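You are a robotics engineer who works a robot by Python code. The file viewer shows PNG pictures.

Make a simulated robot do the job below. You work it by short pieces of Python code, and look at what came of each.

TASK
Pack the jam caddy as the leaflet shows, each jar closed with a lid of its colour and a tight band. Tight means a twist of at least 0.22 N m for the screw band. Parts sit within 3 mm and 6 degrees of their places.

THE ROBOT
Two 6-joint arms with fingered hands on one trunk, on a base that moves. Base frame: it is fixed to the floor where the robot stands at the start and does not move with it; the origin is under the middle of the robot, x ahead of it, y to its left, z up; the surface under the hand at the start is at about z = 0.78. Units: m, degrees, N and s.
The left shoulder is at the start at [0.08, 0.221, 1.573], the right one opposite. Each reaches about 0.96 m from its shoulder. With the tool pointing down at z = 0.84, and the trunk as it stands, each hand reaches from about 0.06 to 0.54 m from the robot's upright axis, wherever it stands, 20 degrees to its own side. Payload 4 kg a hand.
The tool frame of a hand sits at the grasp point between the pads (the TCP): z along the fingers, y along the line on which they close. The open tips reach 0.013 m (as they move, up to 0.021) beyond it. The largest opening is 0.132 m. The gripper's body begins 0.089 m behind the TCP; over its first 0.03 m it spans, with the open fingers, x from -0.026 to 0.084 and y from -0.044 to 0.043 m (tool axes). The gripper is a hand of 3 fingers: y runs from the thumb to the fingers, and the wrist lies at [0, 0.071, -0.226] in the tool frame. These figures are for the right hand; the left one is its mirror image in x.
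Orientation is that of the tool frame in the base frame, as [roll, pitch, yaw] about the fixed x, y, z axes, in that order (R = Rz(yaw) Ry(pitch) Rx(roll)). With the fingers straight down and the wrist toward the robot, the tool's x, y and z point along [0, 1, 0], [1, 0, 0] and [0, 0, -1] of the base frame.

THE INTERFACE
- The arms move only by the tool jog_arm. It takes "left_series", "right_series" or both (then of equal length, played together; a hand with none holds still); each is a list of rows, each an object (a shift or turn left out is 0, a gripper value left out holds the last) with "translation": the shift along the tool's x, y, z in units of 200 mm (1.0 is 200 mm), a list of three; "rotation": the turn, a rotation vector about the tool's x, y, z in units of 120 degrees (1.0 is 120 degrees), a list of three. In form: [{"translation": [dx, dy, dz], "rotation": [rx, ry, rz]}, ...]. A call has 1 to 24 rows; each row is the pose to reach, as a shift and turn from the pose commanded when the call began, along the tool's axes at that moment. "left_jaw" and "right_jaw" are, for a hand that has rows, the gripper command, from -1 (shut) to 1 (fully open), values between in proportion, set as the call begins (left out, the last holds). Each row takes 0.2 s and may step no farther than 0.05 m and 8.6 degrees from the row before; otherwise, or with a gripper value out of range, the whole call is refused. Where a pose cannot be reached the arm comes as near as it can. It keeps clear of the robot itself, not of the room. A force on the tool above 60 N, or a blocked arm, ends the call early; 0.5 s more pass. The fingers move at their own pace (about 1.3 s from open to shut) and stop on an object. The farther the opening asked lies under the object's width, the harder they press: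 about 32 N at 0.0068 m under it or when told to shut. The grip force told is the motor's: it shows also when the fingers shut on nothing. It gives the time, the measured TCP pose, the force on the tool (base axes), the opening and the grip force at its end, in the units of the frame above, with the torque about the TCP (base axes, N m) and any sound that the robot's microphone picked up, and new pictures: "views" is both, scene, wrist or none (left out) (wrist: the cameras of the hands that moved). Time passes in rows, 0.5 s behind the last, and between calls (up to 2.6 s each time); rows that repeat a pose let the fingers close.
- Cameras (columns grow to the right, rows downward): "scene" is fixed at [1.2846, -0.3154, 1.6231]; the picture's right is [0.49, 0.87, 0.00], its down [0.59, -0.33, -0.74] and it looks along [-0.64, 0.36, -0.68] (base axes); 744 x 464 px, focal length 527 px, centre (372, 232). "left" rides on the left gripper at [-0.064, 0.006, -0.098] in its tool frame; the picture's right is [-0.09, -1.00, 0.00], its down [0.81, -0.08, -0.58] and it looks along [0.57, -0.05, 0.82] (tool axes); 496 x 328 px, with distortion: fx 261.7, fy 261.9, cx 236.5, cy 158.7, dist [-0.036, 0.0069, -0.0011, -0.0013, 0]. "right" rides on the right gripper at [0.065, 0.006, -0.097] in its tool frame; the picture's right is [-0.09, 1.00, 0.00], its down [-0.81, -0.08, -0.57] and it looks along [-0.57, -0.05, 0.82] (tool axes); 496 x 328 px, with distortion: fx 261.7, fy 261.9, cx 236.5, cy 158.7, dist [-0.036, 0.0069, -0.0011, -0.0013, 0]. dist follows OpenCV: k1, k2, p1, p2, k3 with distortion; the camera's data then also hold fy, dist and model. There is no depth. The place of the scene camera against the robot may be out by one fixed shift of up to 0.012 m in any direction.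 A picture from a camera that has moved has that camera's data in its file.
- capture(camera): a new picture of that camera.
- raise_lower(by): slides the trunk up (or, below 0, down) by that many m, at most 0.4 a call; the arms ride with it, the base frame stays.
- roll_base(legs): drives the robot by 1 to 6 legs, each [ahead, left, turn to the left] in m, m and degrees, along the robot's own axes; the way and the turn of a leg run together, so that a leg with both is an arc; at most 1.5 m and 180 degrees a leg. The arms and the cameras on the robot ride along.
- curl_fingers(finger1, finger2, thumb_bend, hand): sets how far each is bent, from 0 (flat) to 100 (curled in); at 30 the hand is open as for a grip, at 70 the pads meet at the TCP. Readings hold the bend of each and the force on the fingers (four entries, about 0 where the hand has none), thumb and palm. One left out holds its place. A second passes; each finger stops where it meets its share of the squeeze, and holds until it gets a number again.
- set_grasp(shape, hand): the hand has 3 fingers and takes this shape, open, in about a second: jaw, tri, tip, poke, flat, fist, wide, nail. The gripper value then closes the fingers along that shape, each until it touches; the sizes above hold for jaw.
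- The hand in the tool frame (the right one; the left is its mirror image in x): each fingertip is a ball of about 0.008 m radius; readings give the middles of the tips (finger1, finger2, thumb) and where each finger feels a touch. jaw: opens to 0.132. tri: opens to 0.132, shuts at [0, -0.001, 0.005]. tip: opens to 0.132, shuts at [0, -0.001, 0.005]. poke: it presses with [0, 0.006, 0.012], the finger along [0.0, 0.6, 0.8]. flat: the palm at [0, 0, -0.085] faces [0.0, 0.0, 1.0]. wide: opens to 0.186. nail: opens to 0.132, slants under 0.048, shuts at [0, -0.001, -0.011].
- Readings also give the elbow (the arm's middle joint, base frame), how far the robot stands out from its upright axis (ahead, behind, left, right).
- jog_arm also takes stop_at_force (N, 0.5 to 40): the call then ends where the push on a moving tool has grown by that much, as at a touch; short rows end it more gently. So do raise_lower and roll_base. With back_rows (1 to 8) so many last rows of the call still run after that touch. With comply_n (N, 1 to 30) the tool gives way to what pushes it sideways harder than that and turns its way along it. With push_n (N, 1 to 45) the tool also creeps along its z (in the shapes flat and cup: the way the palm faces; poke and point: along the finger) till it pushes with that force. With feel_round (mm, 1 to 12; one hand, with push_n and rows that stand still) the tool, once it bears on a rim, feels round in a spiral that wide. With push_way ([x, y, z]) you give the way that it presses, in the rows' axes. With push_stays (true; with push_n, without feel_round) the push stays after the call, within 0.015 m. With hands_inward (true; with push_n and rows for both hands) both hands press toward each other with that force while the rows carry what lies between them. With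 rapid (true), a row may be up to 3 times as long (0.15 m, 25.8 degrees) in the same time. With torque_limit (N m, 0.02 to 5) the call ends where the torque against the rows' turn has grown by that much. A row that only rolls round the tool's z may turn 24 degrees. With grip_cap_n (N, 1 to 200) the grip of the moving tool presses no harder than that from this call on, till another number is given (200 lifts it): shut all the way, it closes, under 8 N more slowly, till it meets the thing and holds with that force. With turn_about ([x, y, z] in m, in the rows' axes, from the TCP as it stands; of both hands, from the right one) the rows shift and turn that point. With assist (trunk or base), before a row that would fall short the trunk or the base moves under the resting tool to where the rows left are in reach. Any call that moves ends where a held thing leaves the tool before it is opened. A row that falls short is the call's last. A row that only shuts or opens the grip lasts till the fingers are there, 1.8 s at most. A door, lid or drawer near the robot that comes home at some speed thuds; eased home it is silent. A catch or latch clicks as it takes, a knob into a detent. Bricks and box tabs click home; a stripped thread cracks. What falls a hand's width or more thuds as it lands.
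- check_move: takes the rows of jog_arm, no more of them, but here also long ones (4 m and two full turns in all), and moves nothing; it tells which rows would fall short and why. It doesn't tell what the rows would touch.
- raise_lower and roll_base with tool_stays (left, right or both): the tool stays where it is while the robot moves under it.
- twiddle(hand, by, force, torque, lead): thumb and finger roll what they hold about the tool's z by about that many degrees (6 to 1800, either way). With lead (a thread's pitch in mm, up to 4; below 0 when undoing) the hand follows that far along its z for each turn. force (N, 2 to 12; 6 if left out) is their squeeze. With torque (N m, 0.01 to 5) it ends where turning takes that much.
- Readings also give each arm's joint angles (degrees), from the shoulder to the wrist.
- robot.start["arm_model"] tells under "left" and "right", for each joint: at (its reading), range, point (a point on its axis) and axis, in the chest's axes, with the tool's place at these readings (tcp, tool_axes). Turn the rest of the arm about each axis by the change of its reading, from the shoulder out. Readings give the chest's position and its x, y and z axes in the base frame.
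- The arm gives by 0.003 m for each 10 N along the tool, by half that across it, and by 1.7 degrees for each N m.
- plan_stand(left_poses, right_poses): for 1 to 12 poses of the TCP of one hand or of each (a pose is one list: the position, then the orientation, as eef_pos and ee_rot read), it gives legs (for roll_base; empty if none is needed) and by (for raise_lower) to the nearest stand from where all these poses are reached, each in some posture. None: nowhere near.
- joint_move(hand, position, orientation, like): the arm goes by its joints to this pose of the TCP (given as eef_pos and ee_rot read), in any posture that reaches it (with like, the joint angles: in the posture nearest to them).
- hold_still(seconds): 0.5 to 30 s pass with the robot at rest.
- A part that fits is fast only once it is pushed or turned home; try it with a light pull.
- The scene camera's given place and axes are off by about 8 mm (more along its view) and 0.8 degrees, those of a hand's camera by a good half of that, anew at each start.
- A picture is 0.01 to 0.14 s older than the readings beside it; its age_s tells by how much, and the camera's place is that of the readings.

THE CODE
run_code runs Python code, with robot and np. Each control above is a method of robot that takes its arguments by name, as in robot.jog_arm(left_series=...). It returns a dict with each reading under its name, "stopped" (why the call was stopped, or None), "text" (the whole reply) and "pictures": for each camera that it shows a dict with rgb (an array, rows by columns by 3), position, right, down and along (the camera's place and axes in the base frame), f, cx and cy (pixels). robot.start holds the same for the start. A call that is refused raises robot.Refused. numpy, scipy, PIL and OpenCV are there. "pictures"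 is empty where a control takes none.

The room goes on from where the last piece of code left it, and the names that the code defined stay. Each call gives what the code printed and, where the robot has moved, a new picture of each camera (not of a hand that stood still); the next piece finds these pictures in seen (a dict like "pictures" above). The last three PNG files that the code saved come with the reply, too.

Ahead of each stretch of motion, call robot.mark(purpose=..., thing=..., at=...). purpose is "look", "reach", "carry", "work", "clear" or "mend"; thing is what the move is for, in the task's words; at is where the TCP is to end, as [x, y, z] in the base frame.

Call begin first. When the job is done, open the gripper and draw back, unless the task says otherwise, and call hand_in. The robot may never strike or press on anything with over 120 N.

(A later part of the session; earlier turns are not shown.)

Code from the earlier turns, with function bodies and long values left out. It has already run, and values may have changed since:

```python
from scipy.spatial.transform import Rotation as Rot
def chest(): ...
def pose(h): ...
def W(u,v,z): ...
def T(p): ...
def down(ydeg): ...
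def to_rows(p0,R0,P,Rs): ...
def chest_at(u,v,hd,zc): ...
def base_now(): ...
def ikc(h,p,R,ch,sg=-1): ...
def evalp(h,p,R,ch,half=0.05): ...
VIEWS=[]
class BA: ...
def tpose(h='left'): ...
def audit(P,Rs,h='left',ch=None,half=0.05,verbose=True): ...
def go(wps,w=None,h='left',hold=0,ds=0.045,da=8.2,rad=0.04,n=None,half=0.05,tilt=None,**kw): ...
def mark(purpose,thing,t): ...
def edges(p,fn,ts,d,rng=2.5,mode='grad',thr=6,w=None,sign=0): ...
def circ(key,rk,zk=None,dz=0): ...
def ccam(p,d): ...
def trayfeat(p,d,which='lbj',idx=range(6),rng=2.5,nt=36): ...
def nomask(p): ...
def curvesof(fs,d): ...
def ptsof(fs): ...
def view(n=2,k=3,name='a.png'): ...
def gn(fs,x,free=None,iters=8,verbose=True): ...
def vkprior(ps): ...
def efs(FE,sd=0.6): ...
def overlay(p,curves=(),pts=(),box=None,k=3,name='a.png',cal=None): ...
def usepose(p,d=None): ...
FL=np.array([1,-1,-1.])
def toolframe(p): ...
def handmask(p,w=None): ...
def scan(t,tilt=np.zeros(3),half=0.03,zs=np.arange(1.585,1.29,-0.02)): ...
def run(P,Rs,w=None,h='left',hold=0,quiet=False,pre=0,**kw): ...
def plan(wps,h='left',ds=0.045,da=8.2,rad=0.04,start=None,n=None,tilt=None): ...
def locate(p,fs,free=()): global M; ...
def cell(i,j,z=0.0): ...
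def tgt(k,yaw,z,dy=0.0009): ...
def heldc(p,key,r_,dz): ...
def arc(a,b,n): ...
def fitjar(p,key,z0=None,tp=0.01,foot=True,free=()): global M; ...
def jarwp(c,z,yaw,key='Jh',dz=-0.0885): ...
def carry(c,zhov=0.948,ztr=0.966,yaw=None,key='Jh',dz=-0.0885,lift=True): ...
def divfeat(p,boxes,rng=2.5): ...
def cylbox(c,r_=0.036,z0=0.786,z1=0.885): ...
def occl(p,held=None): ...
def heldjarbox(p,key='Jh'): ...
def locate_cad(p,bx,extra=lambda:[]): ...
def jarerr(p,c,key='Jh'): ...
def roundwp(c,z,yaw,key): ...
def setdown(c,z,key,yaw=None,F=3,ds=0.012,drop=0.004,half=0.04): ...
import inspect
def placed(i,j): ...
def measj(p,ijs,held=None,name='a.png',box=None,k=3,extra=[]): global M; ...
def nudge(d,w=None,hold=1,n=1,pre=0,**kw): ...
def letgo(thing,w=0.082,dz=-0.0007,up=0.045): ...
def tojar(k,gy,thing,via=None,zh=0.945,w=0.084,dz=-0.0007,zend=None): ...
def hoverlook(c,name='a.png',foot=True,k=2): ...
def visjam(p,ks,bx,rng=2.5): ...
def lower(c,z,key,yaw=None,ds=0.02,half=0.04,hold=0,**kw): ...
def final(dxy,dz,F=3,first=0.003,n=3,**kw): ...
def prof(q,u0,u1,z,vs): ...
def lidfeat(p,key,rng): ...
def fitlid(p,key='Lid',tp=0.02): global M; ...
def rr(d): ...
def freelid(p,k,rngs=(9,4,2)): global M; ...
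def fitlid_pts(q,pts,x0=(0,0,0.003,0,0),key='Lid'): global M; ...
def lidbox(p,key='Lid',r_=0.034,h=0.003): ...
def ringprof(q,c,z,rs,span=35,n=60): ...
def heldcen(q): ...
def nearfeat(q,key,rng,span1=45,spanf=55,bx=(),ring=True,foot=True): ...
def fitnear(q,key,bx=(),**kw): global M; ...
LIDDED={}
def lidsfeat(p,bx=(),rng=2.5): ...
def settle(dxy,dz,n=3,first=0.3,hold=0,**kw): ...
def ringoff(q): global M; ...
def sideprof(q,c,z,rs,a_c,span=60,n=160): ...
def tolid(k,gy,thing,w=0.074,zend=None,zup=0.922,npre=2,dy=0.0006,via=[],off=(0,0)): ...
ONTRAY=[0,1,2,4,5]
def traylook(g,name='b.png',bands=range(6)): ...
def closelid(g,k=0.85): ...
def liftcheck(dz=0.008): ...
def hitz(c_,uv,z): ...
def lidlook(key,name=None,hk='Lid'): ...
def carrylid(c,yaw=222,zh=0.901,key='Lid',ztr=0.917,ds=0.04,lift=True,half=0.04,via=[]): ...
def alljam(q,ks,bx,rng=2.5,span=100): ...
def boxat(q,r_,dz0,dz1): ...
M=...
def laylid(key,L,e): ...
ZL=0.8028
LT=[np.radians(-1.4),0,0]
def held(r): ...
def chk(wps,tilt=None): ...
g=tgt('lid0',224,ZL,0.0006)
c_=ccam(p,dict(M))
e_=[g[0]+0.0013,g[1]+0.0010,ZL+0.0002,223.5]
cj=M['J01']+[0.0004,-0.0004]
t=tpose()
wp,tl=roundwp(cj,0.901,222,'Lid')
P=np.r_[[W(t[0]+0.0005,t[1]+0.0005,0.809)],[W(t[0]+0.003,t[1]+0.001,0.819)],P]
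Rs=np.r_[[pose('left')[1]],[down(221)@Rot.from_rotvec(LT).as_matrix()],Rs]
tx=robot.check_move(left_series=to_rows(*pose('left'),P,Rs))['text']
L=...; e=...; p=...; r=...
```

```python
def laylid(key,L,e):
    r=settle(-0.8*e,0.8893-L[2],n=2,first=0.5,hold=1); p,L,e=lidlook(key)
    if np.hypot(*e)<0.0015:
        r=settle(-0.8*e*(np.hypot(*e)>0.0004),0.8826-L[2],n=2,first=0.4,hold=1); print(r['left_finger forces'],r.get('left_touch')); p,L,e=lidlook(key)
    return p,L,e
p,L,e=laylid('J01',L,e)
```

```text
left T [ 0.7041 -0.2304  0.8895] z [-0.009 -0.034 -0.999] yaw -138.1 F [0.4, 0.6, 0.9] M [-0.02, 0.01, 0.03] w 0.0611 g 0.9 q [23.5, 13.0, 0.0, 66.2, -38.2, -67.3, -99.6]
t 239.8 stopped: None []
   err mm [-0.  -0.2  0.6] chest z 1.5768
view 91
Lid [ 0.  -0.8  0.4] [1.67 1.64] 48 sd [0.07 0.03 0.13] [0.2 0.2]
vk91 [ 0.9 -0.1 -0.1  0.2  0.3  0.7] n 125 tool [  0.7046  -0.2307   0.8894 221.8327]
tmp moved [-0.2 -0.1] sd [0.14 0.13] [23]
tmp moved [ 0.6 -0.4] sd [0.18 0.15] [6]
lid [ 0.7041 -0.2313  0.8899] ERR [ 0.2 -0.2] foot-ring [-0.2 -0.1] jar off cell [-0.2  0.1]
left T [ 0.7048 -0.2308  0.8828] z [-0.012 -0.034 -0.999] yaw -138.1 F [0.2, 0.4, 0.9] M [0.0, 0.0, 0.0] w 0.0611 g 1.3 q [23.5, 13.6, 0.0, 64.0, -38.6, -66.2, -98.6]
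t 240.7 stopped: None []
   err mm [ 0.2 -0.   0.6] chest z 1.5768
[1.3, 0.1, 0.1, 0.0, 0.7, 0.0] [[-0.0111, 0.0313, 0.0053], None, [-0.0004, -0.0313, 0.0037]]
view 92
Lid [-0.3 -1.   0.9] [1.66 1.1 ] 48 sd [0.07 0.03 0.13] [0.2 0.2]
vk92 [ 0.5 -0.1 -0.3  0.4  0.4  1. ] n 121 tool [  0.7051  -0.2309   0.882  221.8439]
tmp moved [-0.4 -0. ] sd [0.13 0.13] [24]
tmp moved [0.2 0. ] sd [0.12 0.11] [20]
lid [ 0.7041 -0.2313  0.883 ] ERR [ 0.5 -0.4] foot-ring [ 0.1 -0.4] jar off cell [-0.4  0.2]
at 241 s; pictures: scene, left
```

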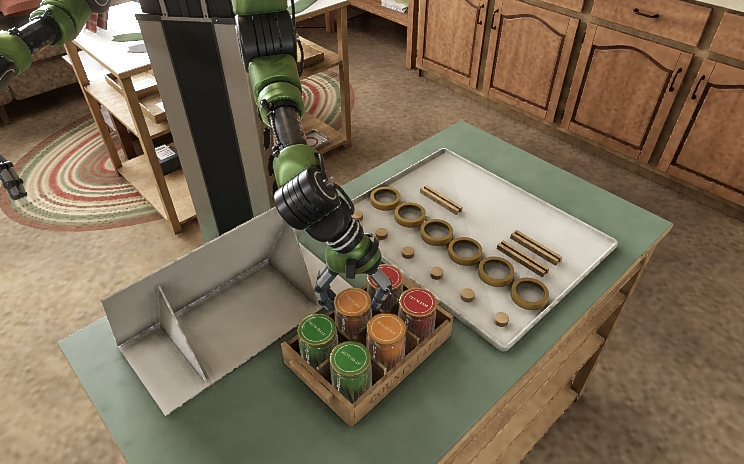

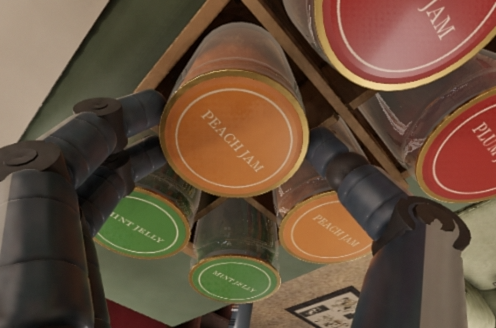

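```python
M['Lj01']=L[:2].copy(); LIDDED['J01']='Lj01'
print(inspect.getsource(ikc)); 
ys=np.arange(150,520,10)
print('      ',''.join('%4d'%(y%360) for y in ys))
for ij in ((0,0),(0,1),(0,2),(1,0),(1,1),(1,2)):
    print(ij)
    for zc in (1.577,1.55,1.52,1.49,1.46,1.42,1.38):
        ch=chest_at(*base_now(),zc); o=''
        for y in ys:
            q,a,b=evalp('left',W(*cell(*ij)[:2],0.898),down(y),ch,0.035); o+='   .' if a==-1 or b<0.018 else '%4d'%min(99,a*1000)
        print('%.3f '%zc,o)
```

```text
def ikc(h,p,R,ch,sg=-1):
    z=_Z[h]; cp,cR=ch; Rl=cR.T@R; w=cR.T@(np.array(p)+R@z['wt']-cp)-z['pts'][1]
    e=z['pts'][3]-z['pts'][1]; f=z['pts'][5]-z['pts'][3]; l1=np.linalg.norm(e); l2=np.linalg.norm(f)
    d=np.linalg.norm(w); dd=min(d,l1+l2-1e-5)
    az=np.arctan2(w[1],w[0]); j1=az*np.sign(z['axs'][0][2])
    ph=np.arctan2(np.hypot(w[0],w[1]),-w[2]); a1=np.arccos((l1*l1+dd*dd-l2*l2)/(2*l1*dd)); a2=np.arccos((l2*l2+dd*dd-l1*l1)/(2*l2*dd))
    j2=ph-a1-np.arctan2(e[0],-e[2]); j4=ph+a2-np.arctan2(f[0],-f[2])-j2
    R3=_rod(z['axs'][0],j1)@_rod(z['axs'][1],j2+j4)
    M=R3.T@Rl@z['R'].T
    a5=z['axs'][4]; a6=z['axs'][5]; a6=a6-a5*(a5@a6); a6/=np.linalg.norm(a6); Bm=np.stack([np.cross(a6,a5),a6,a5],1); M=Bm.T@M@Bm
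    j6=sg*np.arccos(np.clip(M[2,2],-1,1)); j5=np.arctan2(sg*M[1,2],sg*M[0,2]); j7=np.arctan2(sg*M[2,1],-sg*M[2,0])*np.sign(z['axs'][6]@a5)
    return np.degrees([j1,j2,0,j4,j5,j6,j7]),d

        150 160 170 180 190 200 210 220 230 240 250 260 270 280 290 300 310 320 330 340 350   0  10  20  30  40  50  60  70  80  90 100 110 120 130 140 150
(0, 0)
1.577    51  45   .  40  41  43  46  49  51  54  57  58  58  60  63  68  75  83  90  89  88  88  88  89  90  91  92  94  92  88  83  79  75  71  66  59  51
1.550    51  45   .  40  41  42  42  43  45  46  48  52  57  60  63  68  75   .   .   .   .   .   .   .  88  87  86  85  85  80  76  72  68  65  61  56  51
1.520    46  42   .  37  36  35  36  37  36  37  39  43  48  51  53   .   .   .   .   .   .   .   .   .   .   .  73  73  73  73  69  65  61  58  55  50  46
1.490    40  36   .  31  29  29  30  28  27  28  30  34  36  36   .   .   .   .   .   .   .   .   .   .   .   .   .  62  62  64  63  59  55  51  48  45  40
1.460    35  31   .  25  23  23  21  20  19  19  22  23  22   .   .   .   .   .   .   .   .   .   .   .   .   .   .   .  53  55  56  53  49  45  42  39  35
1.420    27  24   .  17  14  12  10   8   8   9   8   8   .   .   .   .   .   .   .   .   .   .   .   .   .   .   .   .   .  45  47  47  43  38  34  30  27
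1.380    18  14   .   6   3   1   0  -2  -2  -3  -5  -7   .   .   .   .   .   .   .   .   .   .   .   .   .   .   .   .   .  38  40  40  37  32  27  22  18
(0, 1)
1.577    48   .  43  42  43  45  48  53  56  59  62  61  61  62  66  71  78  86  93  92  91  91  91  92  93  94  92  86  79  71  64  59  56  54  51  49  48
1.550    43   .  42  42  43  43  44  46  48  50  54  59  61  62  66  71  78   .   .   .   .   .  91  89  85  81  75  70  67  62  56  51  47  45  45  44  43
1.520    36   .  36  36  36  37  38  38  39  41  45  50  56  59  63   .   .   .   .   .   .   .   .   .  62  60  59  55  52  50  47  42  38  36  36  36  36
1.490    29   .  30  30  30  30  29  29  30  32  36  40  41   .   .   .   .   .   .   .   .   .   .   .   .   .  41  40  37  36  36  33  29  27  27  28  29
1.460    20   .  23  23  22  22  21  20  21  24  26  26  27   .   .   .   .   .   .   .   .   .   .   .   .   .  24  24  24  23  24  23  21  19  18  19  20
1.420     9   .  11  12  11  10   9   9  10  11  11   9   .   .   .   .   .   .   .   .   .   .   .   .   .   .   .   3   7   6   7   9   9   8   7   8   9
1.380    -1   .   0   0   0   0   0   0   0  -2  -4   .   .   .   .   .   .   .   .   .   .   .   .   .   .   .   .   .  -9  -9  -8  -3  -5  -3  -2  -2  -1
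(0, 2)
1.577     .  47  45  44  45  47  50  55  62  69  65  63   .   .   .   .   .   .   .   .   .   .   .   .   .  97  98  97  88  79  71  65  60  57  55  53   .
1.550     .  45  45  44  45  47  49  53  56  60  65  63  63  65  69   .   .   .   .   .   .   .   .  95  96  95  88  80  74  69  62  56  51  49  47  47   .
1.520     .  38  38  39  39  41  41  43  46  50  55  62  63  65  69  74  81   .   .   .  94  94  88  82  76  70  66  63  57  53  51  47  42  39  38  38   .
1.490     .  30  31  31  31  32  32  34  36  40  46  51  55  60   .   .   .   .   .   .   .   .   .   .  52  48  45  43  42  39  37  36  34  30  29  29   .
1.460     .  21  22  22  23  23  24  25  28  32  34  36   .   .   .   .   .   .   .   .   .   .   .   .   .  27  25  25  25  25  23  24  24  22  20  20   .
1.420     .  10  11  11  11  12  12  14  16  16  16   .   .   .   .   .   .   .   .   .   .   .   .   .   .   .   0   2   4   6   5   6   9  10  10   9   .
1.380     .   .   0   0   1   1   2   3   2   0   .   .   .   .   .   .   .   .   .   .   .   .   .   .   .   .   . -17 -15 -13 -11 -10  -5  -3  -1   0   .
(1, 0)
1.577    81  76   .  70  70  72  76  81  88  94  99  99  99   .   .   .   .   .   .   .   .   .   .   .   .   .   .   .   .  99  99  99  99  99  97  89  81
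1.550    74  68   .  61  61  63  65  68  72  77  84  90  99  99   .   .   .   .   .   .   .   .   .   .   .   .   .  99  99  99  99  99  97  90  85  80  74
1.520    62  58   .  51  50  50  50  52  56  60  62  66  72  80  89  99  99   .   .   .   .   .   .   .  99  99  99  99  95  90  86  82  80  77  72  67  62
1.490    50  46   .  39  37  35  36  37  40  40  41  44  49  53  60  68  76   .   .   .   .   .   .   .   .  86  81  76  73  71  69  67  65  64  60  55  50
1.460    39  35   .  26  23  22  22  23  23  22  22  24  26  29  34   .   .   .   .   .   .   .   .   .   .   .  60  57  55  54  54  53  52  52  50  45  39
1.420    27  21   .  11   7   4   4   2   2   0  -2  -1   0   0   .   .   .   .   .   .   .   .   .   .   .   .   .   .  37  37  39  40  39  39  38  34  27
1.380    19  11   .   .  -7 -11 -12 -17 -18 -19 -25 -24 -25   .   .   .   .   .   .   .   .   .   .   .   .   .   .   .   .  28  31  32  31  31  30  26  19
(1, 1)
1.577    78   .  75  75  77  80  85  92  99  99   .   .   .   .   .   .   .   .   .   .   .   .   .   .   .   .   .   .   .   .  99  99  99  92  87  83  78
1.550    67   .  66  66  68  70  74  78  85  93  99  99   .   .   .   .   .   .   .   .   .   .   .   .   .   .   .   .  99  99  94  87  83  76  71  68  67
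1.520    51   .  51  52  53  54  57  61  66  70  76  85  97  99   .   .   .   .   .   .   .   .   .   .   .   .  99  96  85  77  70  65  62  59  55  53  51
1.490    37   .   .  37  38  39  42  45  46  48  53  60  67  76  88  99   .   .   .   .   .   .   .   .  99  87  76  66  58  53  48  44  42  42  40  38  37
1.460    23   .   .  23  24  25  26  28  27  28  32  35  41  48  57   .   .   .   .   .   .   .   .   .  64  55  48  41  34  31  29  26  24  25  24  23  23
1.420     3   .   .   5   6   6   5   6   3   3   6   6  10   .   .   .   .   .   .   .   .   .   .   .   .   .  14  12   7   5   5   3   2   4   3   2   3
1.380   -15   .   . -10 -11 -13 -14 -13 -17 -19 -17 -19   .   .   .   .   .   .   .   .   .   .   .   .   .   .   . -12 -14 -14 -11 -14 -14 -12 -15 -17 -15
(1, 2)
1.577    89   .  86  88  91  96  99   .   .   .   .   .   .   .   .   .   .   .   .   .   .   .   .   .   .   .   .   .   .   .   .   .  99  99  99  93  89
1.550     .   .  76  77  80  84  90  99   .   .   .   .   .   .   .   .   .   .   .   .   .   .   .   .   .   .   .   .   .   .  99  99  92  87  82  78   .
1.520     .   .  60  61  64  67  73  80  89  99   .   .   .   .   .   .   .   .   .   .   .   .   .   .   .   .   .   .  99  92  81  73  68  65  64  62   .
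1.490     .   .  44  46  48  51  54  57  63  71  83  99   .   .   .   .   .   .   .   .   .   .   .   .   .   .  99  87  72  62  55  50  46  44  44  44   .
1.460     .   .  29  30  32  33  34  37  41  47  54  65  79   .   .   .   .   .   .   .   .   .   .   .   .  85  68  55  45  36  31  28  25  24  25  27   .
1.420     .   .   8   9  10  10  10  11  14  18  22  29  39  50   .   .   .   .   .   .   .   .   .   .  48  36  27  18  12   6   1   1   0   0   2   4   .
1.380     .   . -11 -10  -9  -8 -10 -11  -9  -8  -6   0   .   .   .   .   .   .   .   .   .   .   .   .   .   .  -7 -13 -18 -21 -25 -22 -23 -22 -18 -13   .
at 241 s; pictures: none, as the robot has not moved
```

```python
print(np.arange(1.585,1.29,-0.02))
for k in range(6):
    for y in (230,240,250):
        wp=tgt('band%d'%k,y,0.803); q,a,b=evalp('left',W(*wp[:3]),down(y),chest(),0.052); q2,a2,b2=evalp('left',W(wp[0],wp[1],0.87),down(y),chest(),0.052)
        print(k,y,scan(wp,half=0.052),q.round(0),round(b,3),round(b2,3))
```

```text
[1.585 1.565 1.545 1.525 1.505 1.485 1.465 1.445 1.425 1.405 1.385 1.365 1.345 1.325 1.305]
0 230  99  99  99  99  99  99  99  99  99  99  99  99  99  99  99  [  82.  -21.    0.   84.  -25.  -28. -144.] 0.074 0.07
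0 240  99  99  99  99  99  99  99  99  99  99  99  99  99  99  99  [  79.  -20.    0.   84.  -36.  -34. -124.] 0.07 0.064
0 250  99  99  99  99  99  99  99  99  99  99  99  99  99  99  99  [  76.  -19.    0.   83.  -42.  -41. -110.] 0.068 0.06
1 230  99  99  99  99  99  99  99  99  99  99  99  99  99  99  99  [  73.  -10.    0.   76.  -32.  -34. -131.] 0.096 0.077
1 240  99  99  99  99  99  99  99  99  99  99  99  99  99  99  99  [  71.   -9.    0.   75.  -39.  -40. -116.] 0.1 0.08
1 250  99  99  99  99  99  99  99  99  99  99  99  99  99  99  99  [  69.   -8.    0.   74.  -43.  -47. -104.] 0.106 0.084
2 230  99  99  99  99  99  99  99  99  99  99  99  99  99  99  99  [  67.    2.    0.   63.  -36.  -36. -123.] 0.125 0.119
2 240  99  99  99  99  99  99  99  99  99  99  99  99  99  99  99  [  66.    3.    0.   62.  -42.  -43. -110.] 0.126 0.121
2 250  99  99  99  99  99  99  99  99  99  99  99  99  99  99  99  [ 65.   5.   0.  60. -44. -49. -99.] 0.128 0.122
3 230  99  99  99  99  99  99  99  99  99  99  99  99  99  96  92  [  64.   18.    0.   42.  -43.  -34. -113.] 0.143 0.134
3 240  99  99  99  99  99  99  99  99  99  99  99  99  95  91  87  [  63.   20.    0.   39.  -48.  -40. -100.] 0.145 0.136
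3 250  99  99  99  99  99  99  99  99  99  99  98  95  90  86  83  [ 62.  23.   0.  34. -50. -46. -89.] 0.148 0.139
4 230   .   .   .  99  99  99  99  99  96  93  90  88  84  79  75  [ 62.  37.   0.  13. -57. -28. -95.] -1 0.154
4 240   .   .   .  99  99  99  97  94  91  88  86  84  80  75  71  [ 61.  37.   0.  13. -57. -36. -87.] -1 0.157
4 250   .   .   .   .  99  99  94  89  87  84  82  80  76  72  68  [ 60.  38.   0.  13. -55. -43. -80.] -1 -1
5 230   .   .   .   .   .   .   .   .  98  87  81  78  76  73  68  [  60.   41.    0.   13.  -52.  -32. -100.] -1 -1
5 240   .   .   .   .   .   .   .   .   .  87  78  75  73  69  65  [ 59.  41.   0.  13. -52. -39. -92.] -1 -1
5 250   .   .   .   .   .   .   .   .   .  92  79  72  70  66  62  [ 59.  42.   0.  13. -52. -46. -84.] -1 -1
at 241 s; pictures: none, as the robot has not moved
```

```python
ZB=0.8032; BANDS=[0,1,2,3,4,5]
def toband(k,gy,w=0.086,zend=None,zup=0.925,npre=2,dy=0.0008,via=[],off=(0,0)):
    t=tpose(); g=tgt('band%d'%k,gy,ZB,dy=dy); e=[g[0]+off[0],g[1]+off[1],ZB+0.0007 if zend is None else zend,gy]
    mark('reach','screw band',g); d=np.array((via[-1] if via else t)[:2])-g[:2]; d/=np.linalg.norm(d)
    wps=[[t[0],t[1],max(t[2],zup+0.005),t[3]]]+via+([[g[0]+d[0]*0.07,g[1]+d[1]*0.07,zup-0.005,gy],[e[0],e[1],0.86,gy]] if e[2]<0.84 else [[g[0]+d[0]*0.07,g[1]+d[1]*0.07,max(zup,e[2]),gy]])+[e]
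    P,Rs=plan(wps,ds=0.044,rad=0.03); assert audit(P,Rs,half=0.052)
    p0,R0=pose('left')
    if npre: P=np.r_[[p0]*npre,P]; Rs=np.r_[[R0]*npre,Rs]
    return run(P,Rs,w=w,hold=1),g
def traylook(g,name='b.png'):
    p=view(name=None); handmask(p)
    for rng in (5,2.5): fs=trayfeat(p,M,'b',BANDS,rng); locate(p,fs)
    print('to go mm',((np.array(g[:3])-tpose()[:3])*1000).round(1),'tips z',T(p['tp']+p['tips']@p['tR'].T+M[p['vk']][:3])[:,2])
    if name: overlay(p,curvesof(fs,M),ptsof(fs),name=name,k=3)
    return p
r,g=toband(2,238); p=traylook(g)
```

```text
audit n=13 stretch 0.652 jointmargin 41 bend>=41 stand 0.052 column 0.119 jump 8 ok
left T [0.6233 0.0901 0.8048] z [ 0.004 -0.003 -1.   ] yaw -121.9 F [0.5, 0.2, -0.1] M [0.0, -0.02, 0.01] w 0.0876 g 0.1 q [66.6, 1.8, 0.0, 64.5, -40.0, -41.5, -113.4]
t 245.0 stopped: None []
   err mm [-1.1 -1.6  0.9] chest z 1.5767
view 93
rms 1.10 n 107 it 6
vk93 [ 0.6  0.5  0.3  0.1 -1.4 -1.1] tool [  0.6243   0.0907   0.8046 238.0267]
rms 1.07 n 101 it 4
vk93 [ 0.3  0.4  0.5  0.1 -1.1 -0.9] tool [  0.624    0.0906   0.8048 238.0396]
to go mm [ 0.4  1.1 -1.6] tips z [0.7989 0.7983 0.7997]
at 245 s; pictures: scene, left, b.png
```

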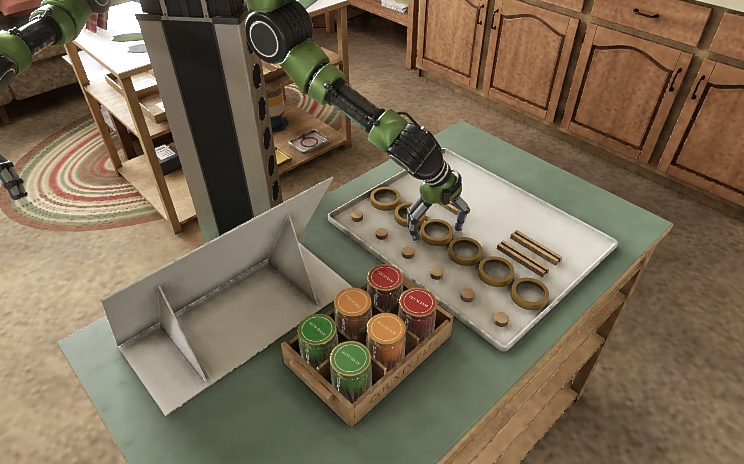

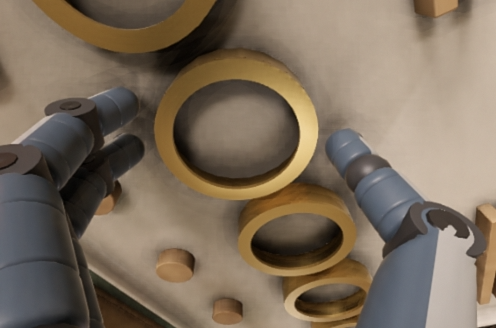

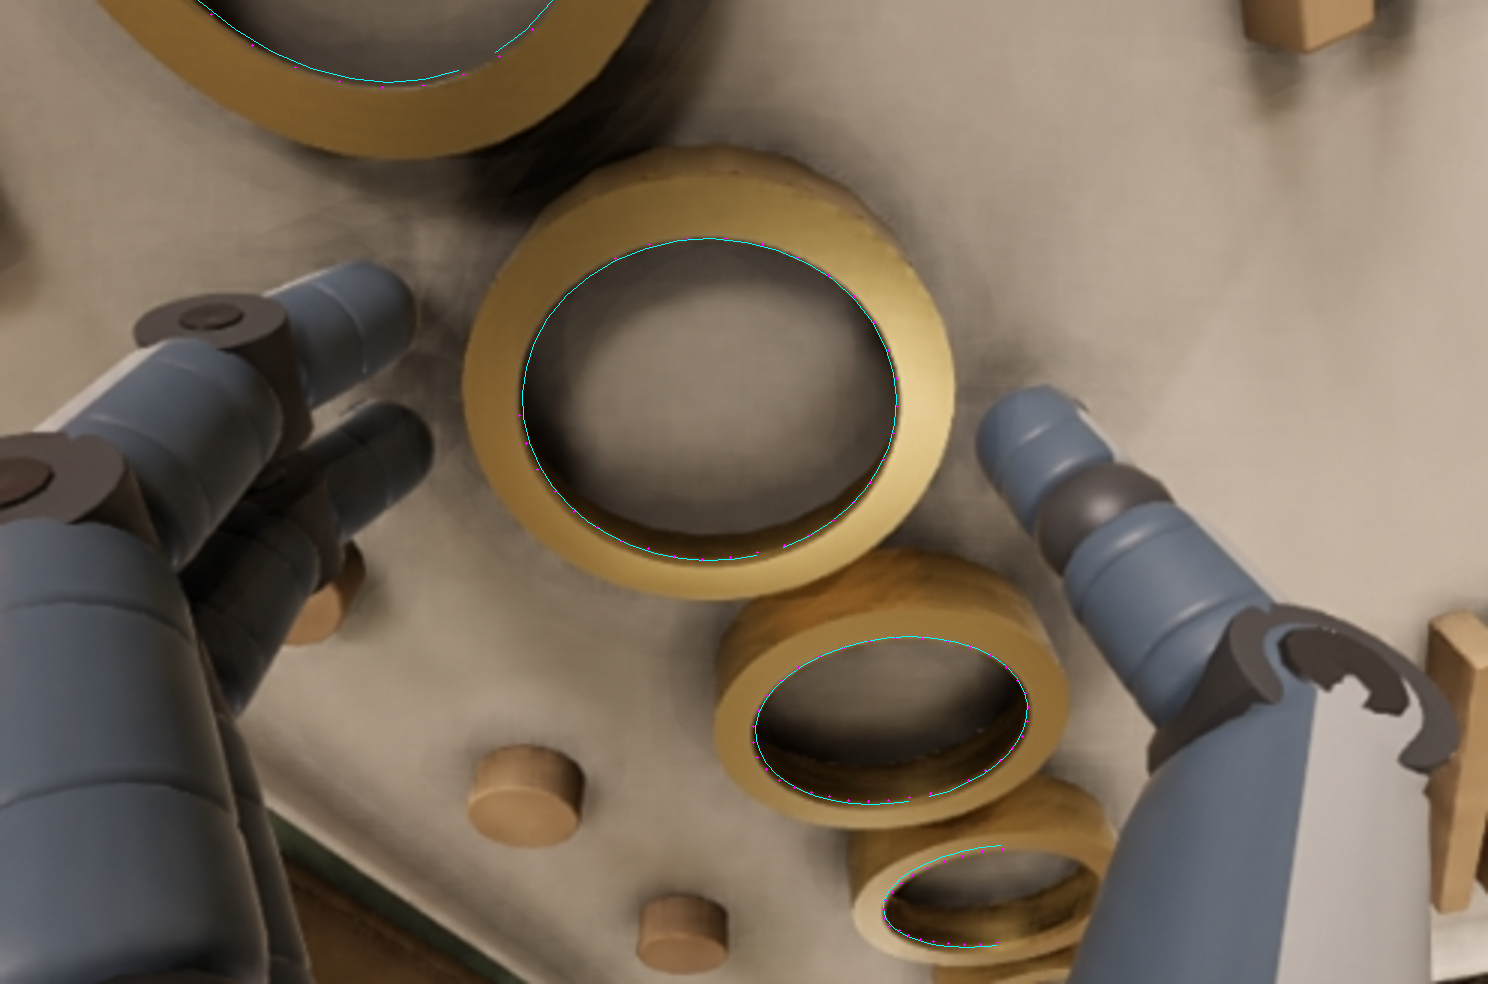

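```python
def bandfe(q,mk,a0,rng,thr=6):
    "mk(radius key) gives the circle; a0 is the angle that points to the camera"
    f1=mk('rbi2'); f2=mk('rbo'); qq=nomask(q)
    o=[(f1,edges(qq,f1,a0+np.radians(np.linspace(-95,95,36)),M,rng,'grad',thr)),(f2,edges(qq,f2,a0+np.radians(np.linspace(120,240,26)),M,rng,'grad',thr))]
    return [(f,e) for f,e in o if len(e[0])>3]
M['rbi2']=np.array([0.0281]); M['zb2']=np.array([0.8023])
def trayband(q,k,rng):
    d=T(q['position'])[:2]-M[k]; return bandfe(q,lambda r_:circ(k,r_,'zb2'),np.arctan2(d[1],d[0]),rng)
for rng in (3,2):
    FE=[(p,trayband(p,'band2',rng)+trayband(p,'band3',rng)),(VIEWS[38],trayband(VIEWS[38],'band4',rng)),(VIEWS[43],trayband(VIEWS[43],'band5',rng))]
    M,sd=gn(vkprior([p])+efs(FE),M,free=['rbi2','rbo','zb2',p['vk']])
print([(k,M[k].round(4),sd[k].round(4)) for k in ('rbi2','rbo','zb2',p['vk'])]); usepose(p); print(tpose(),g)
overlay(p,curvesof(FE[0][1],M),ptsof(FE[0][1]),box=(130,30,380,290),k=4,name='a.png')
```

```text
rms 0.32 n 248 it 2
rms 0.29 n 251 it 0
[('rbi2', array([0.0285]), array([0.0001])), ('rbo', array([0.0368]), array([0.0001])), ('zb2', array([0.8026]), array([0.0001])), ('vk93', array([ 0.0003,  0.0006,  0.0001, -0.0001,  0.0003,  0.0006]), array([0.0001, 0.0001, 0.0002, 0.0009, 0.0008, 0.0008]))]
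[  0.6241   0.0908   0.8045 238.1274] [np.float64(0.6243532904746034), np.float64(0.09167811774677044), 0.8032, 238]
at 245 s; pictures: a.png
```

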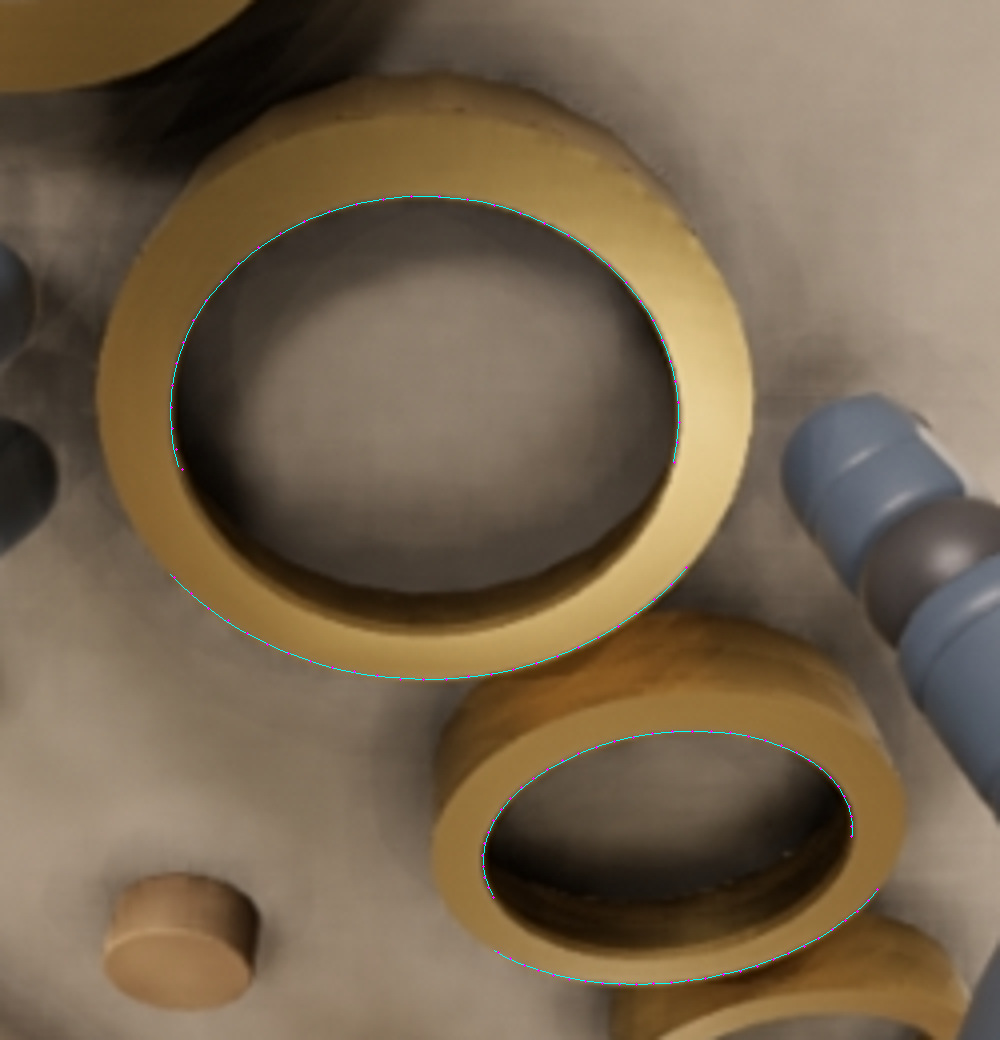

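```python
def fitband(p,key='Bh',tp=0.1,rngs=(5,2.5,1.8)):
    global M
    x0=M[key].copy()
    for rng in rngs:
        fs=bandfe(p,lambda r_:heldc(p,key,r_,0),np.pi,rng); M,sd=gn([lambda d:(d[key]-x0)/[0.003,0.003,0.003,tp,tp]]+efs([(p,fs)],0.3),M,free=[key],verbose=False)
    print(key,(M[key][:3]*1000).round(1),np.degrees(M[key][3:]).round(2),[len(e[0]) for f,e in fs],'sd',(sd[key][:3]*1000).round(2),np.degrees(sd[key][3:]).round(2)); return fs
def closeband(g,k=0.8,F=3,name='a.png'):
    d=(np.array(g[:3])-tpose()[:3])*k
    r=nudge(d,w=0.068,hold=4,grip_cap_n=F); print(r['left_finger forces'],r.get('left_touch'))
    p=view(name=None); handmask(p); M['Bh']=np.array([0.0,-0.0008,-0.0006,0,0.]); fl=fitband(p)
    if name: overlay(p,curvesof(fl,M),ptsof(fl),name=name,k=2)
    return r,p
r,p=closeband(g)
```

```text
left T [0.6237 0.0924 0.8032] z [ 0.007 -0.002 -1.   ] yaw -121.9 F [0.0, -0.1, -1.0] M [-0.03, 0.01, -0.02] w 0.0699 g 3.0 q [66.7, 2.1, 0.0, 63.8, -40.3, -41.0, -113.1]
t 246.3 stopped: None []
   err mm [-0.6  0.9 -0.3] chest z 1.5767
[0.9, 0.9, 0.0, 0.0, 1.7, 0.0] [[-0.0103, 0.0359, 0.0061], [0.0095, 0.0366, 0.0059], [-0.0017, -0.0359, 0.0021]]
view 94
Bh [-0.2 -1.   0.1] [0.71 0.14] [36, 26] sd [0.06 0.03 0.14] [0.14 0.16]
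at 246 s; pictures: scene, left, a.png
```

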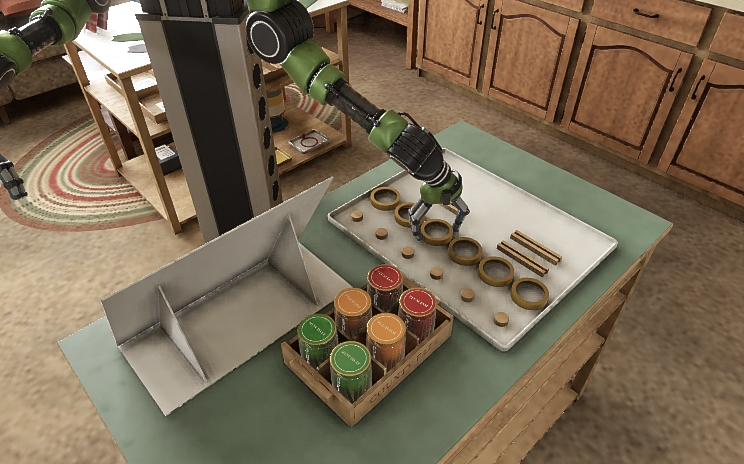

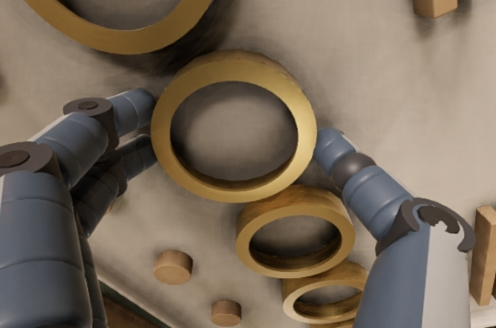

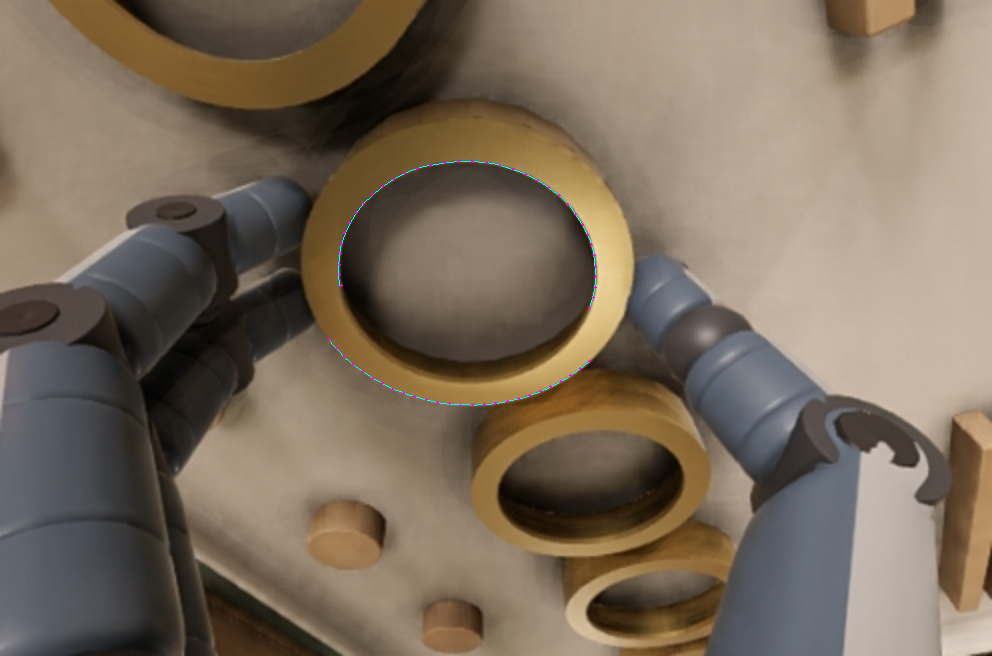

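```python
BANDED={}
def bandbox(p,key='Bh'):
    c_=T(toolframe(p)(M,M[key][:3]))[0]; return cylbox(c_,0.037,c_[2]-0.015,c_[2]+0.0005)
def through(p,X,key='Bh',m=0.0007):
    "which points are seen through the held band's hole"
    o=ccam(p,dict(M))['position']; c_=toolframe(p)(M,M[key][:3])[0]; ok=np.ones(len(X),bool)
    for dz in (0,-0.002):
        s=(c_[2]+dz-o[2])/(X[:,2]-o[2]); Y=o+s[:,None]*(X-o); ok&=np.hypot(*(Y-c_)[:,:2].T)<0.0285-m
    return ok
def bandlook(key,name=None,k=3,box=None):
    global M
    p=view(name=None); handmask(p); fb=fitband(p,rngs=(3,2,1.8)); lk=LIDDED[key]; bx=bandbox(p); keep=dict(LIDDED); del LIDDED[key]
    try: fs=locate_cad(p,occl(p,bx),extra=lambda:lidsfeat(p,bx=bx+sum([cylbox(M[b][:2],0.037,0.87,0.886) for b in []],[])))
    finally: LIDDED.clear(); LIDDED.update(keep)
    x0=M[lk].copy(); fn=circ(lk,'rlw','zlj'); ts=np.linspace(0,2*np.pi,72,endpoint=False)
    for rng in (4,2,1.5):
        ok=through(p,fn(M,ts)); fl=[(fn,edges(nomask(p),fn,ts[ok],M,rng,'ridge',10,w=[0,0,1]))]; M,sd=gn([lambda d:(d[lk]-x0)/0.002]+efs([(p,fl)],0.4),M,free=[lk],verbose=False)
    M['tmp']=M[key].copy(); f2=fitnear(p,'tmp',ring=False); ft=M['tmp']-[-0.0004,0.00025]
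    B=T(toolframe(p)(M,M['Bh'][:3]))[0]; n_=T(toolframe(p)(M,M['Bh'][:3]+Rot.from_rotvec([*M['Bh'][3:],0]).as_matrix()@[0,0,1.0]))[0]-B
    Bb=B-0.015*n_
    print('band top',B.round(4),'tilt',np.degrees(n_[:2]).round(2),'| bottom-lid',((Bb[:2]-M[lk])*1000).round(1),'bottom-jar',((Bb[:2]-ft)*1000).round(1),'lid moved',((M[lk]-x0)*1000).round(1),len(fl[0][1][0]),'jar off cell',((ft-cell(int(key[1]),int(key[2]))[:2])*1000).round(1))
    if name: overlay(p,curvesof(fb+fs+f2,M),ptsof(fb+fs+fl+f2),name=name,k=k,box=box)
    return p,B,Bb[:2]-(0.6*M[lk]+0.4*ft)
key='J00'; cj=(M[key]+M[LIDDED[key]])/2; BANDS.remove(2)
mark('carry','screw band',[cj[0],cj[1],0.889])
r=carrylid(cj,yaw=233,zh=0.906,key='Bh',ztr=0.92,ds=0.044,half=0.045); print(r['left_finger forces'])
p,B,e=bandlook(key,'a.png')
```

```text
audit n=11 stretch 0.643 jointmargin 40 bend>=42 stand 0.060 column 0.118 jump 9 ok
left T [ 0.703  -0.1476  0.9036] z [-0.008 -0.005 -1.   ] yaw -126.9 F [0.5, -1.0, -0.2] M [0.0, 0.01, 0.0] w 0.0685 g 2.5 q [31.9, 9.3, 0.0, 73.3, -39.4, -72.5, -99.9]
t 249.1 stopped: None []
   err mm [ 0.9 -0.1 -2.3] chest z 1.5767
[1.0, 1.1, 0.0, 0.1, 2.3, 0.0]
view 95
Bh [-0.3 -1.   1. ] [1.7  0.42] [36, 26] sd [0.06 0.03 0.13] [0.17 0.15]
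vk95 [-0.1  0.4  0.2  0.7 -0.5 -0.1] n 137 tool [  0.7038  -0.1468   0.9038 233.0842]
tmp moved [-0.3  0.2] sd [0.13 0.15] [24]
band top [ 0.7029 -0.1475  0.9048] tilt [-0.22 -1.44] | bottom-lid [1.7 0.7] bottom-jar [1.3 1.5] lid moved [0.1 0.1] 45 jar off cell [ 0.7 -0.2]
at 249 s; pictures: scene, left, a.png
```

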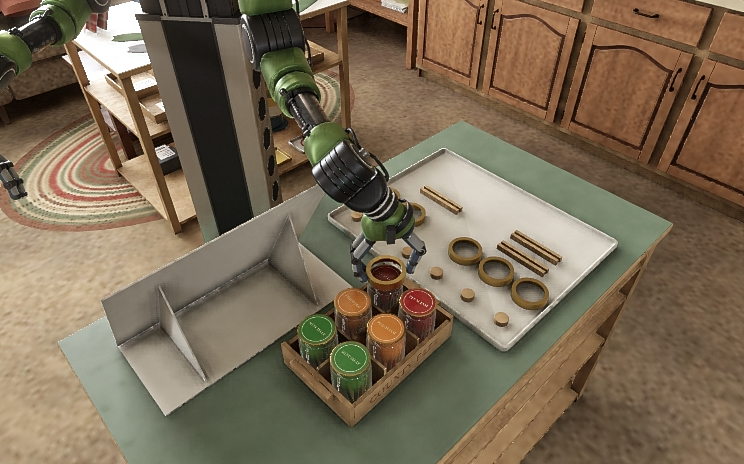

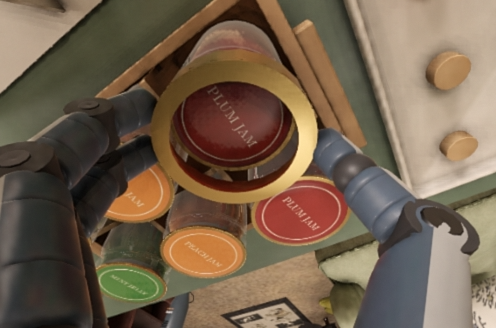

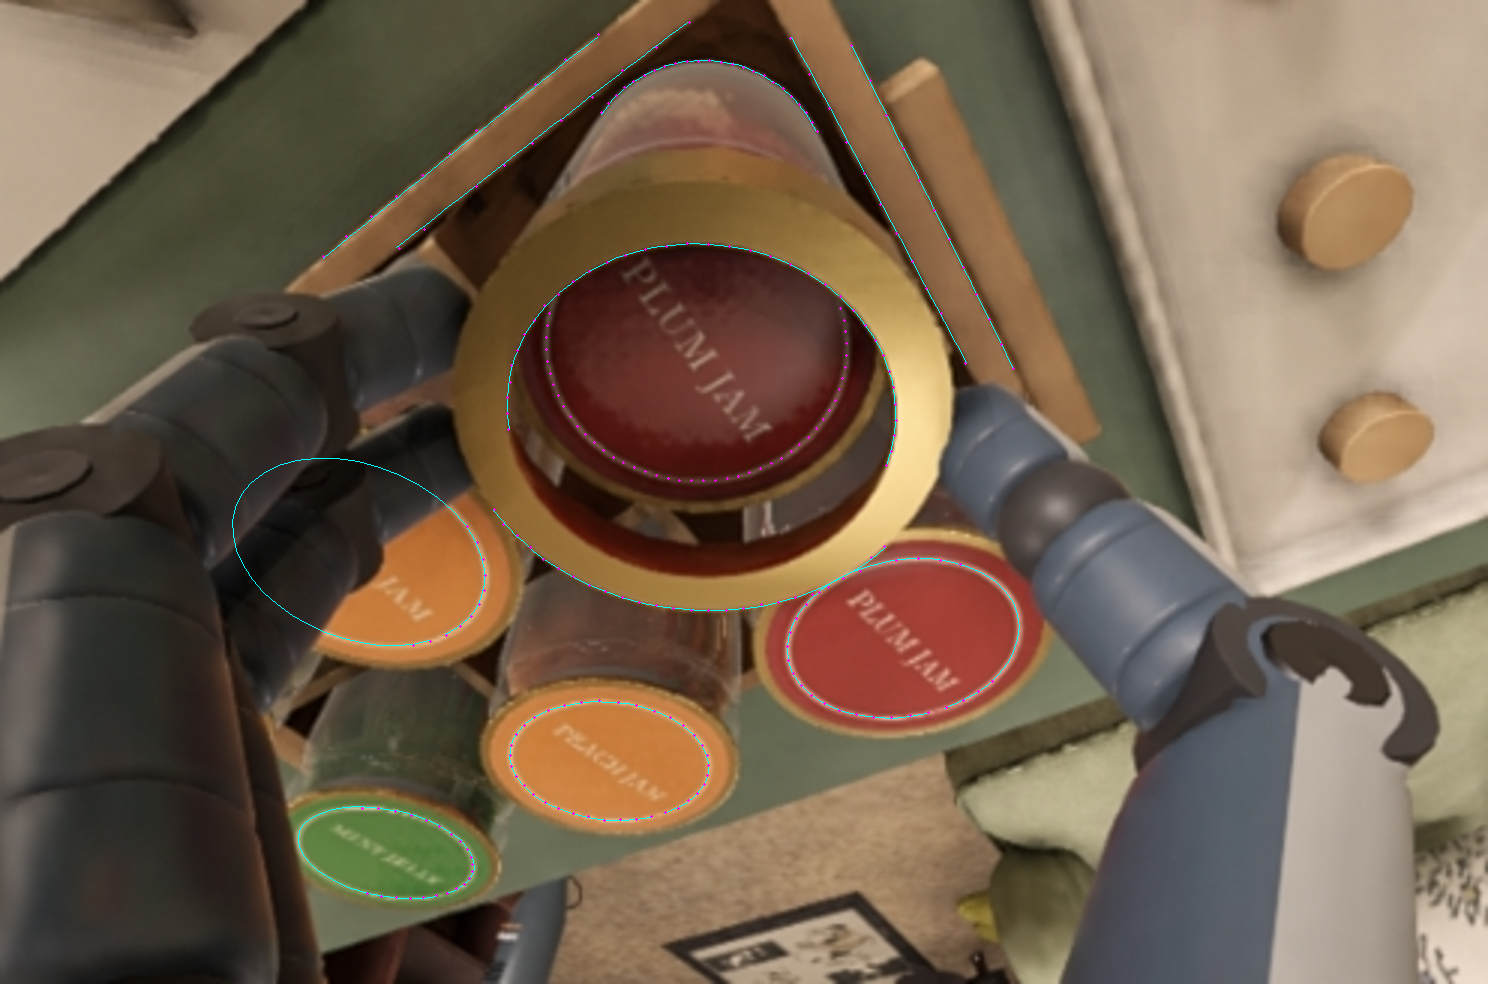

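```python
def bandmove(B,e,z,yaw=None,n=2,k=0.9,hold=1,**kw):
    "level the held band and shift its bottom centre by -e; its top goes to height z"
    t=tpose(); h=M['Bh']; R=pose('left')[1]; n_=T(R@((Rot.from_rotvec([*h[3:],0]).as_matrix()@[0,0,1.0])*FL)); c=B[:2]-0.015*n_[:2]-k*np.array(e)
    wp,tl=roundwp(c,z,t[3] if yaw is None else yaw,'Bh'); return go([wp],tilt=tl,n=n,hold=hold,half=0.045,**kw)
r=bandmove(B,e,0.9008); print(r['left_finger forces'])
p,B,e=bandlook(key)
```

```text
audit n=2 stretch 0.626 jointmargin 43 bend>=71 stand 0.057 column 0.136 jump 1 ok
left T [ 0.7012 -0.1467  0.9006] z [-0.007 -0.03  -1.   ] yaw -126.9 F [-0.8, 0.0, 0.6] M [-0.03, 0.03, 0.02] w 0.0685 g 3.0 q [32.5, 8.8, 0.0, 73.5, -37.9, -71.4, -100.0]
t 249.9 stopped: None []
   err mm [-1.2  0.7  0.8] chest z 1.5767
[1.1, 1.1, 0.0, 0.0, 2.3, 0.0]
view 96
Bh [-0.2 -1.   0.8] [1.56 0.31] [36, 26] sd [0.06 0.03 0.13] [0.15 0.16]
vk96 [ 0.3 -1.3 -0.1 -0.2 -0.4  0.1] n 118 tool [  0.7018  -0.1477   0.8999 233.0428]
tmp moved [-0.1 -0.1] sd [0.13 0.33] [14]
band top [ 0.7011 -0.1484  0.9008] tilt [-0.32  0.32] | bottom-lid [-0.1 -0.7] bottom-jar [-0.7  0.5] lid moved [-0.   0.1] 17 jar off cell [ 0.9 -0.5]
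at 250 s; pictures: scene, left
```

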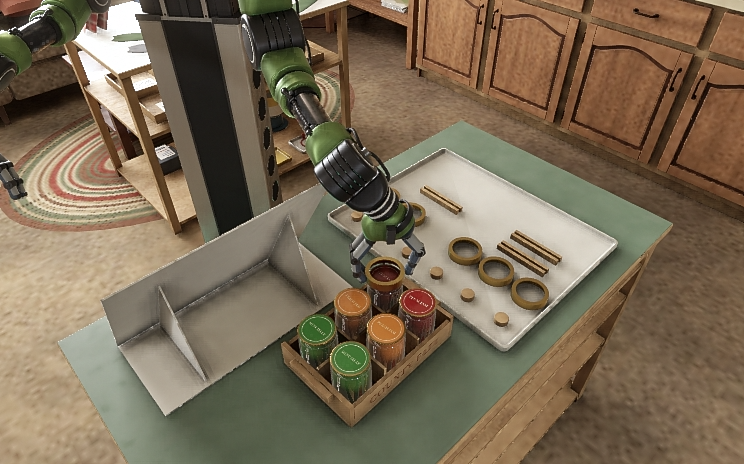

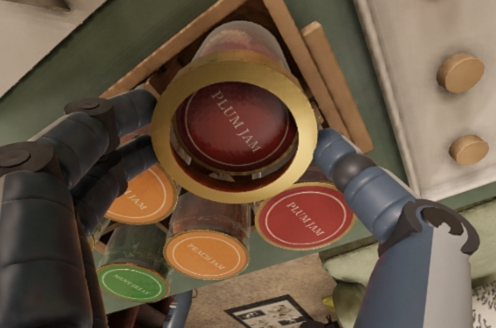

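```python
r=nudge([0.0002,0.0001,-0.016],n=8,hold=0,stop_at_force=2); print(r['left_finger forces'],r.get('left_touch'))
p,B,e=bandlook(key,'a.png')
```

```text
left T [ 0.7018 -0.1484  0.8901] z [-0.007 -0.03  -1.   ] yaw -126.9 F [0.2, 1.6, 0.7] M [0.0, 0.0, -0.01] w 0.0683 g 2.4 q [32.4, 9.3, 0.0, 71.1, -38.4, -70.0, -98.7]
t 251.9 stopped: stopped in row 8 (left hand): the force on the tool changed by as much as was asked; the commanded pose now lies on the row's line, as far along as the tool got []
   err mm [-0.2 -0.8  6.2] chest z 1.5766
[0.9, 0.8, 0.0, 0.0, 3.1, 0.0] [[-0.0103, 0.0346, 0.005], [0.0092, 0.0358, 0.0055], [0.0001, -0.0368, 0.0023]]
view 97
Bh [-0.4 -0.3  1.8] [1.62 0.95] [36, 26] sd [0.06 0.03 0.12] [0.14 0.15]
vk97 [ 0.1  0.3 -0.3  0.3  0.   0.8] n 136 tool [  0.7016  -0.1483   0.8894 233.0633]
tmp moved [-0.2  0.2] sd [0.12 0.14] [24]
band top [ 0.7012 -0.1482  0.8912] tilt [ 0.21 -0.2 ] | bottom-lid [-0.3 -0.3] bottom-jar [-0.6  0.4] lid moved [ 0.2 -0.1] 59 jar off cell [ 0.8 -0.2]
at 252 s; pictures: scene, left, a.png
```

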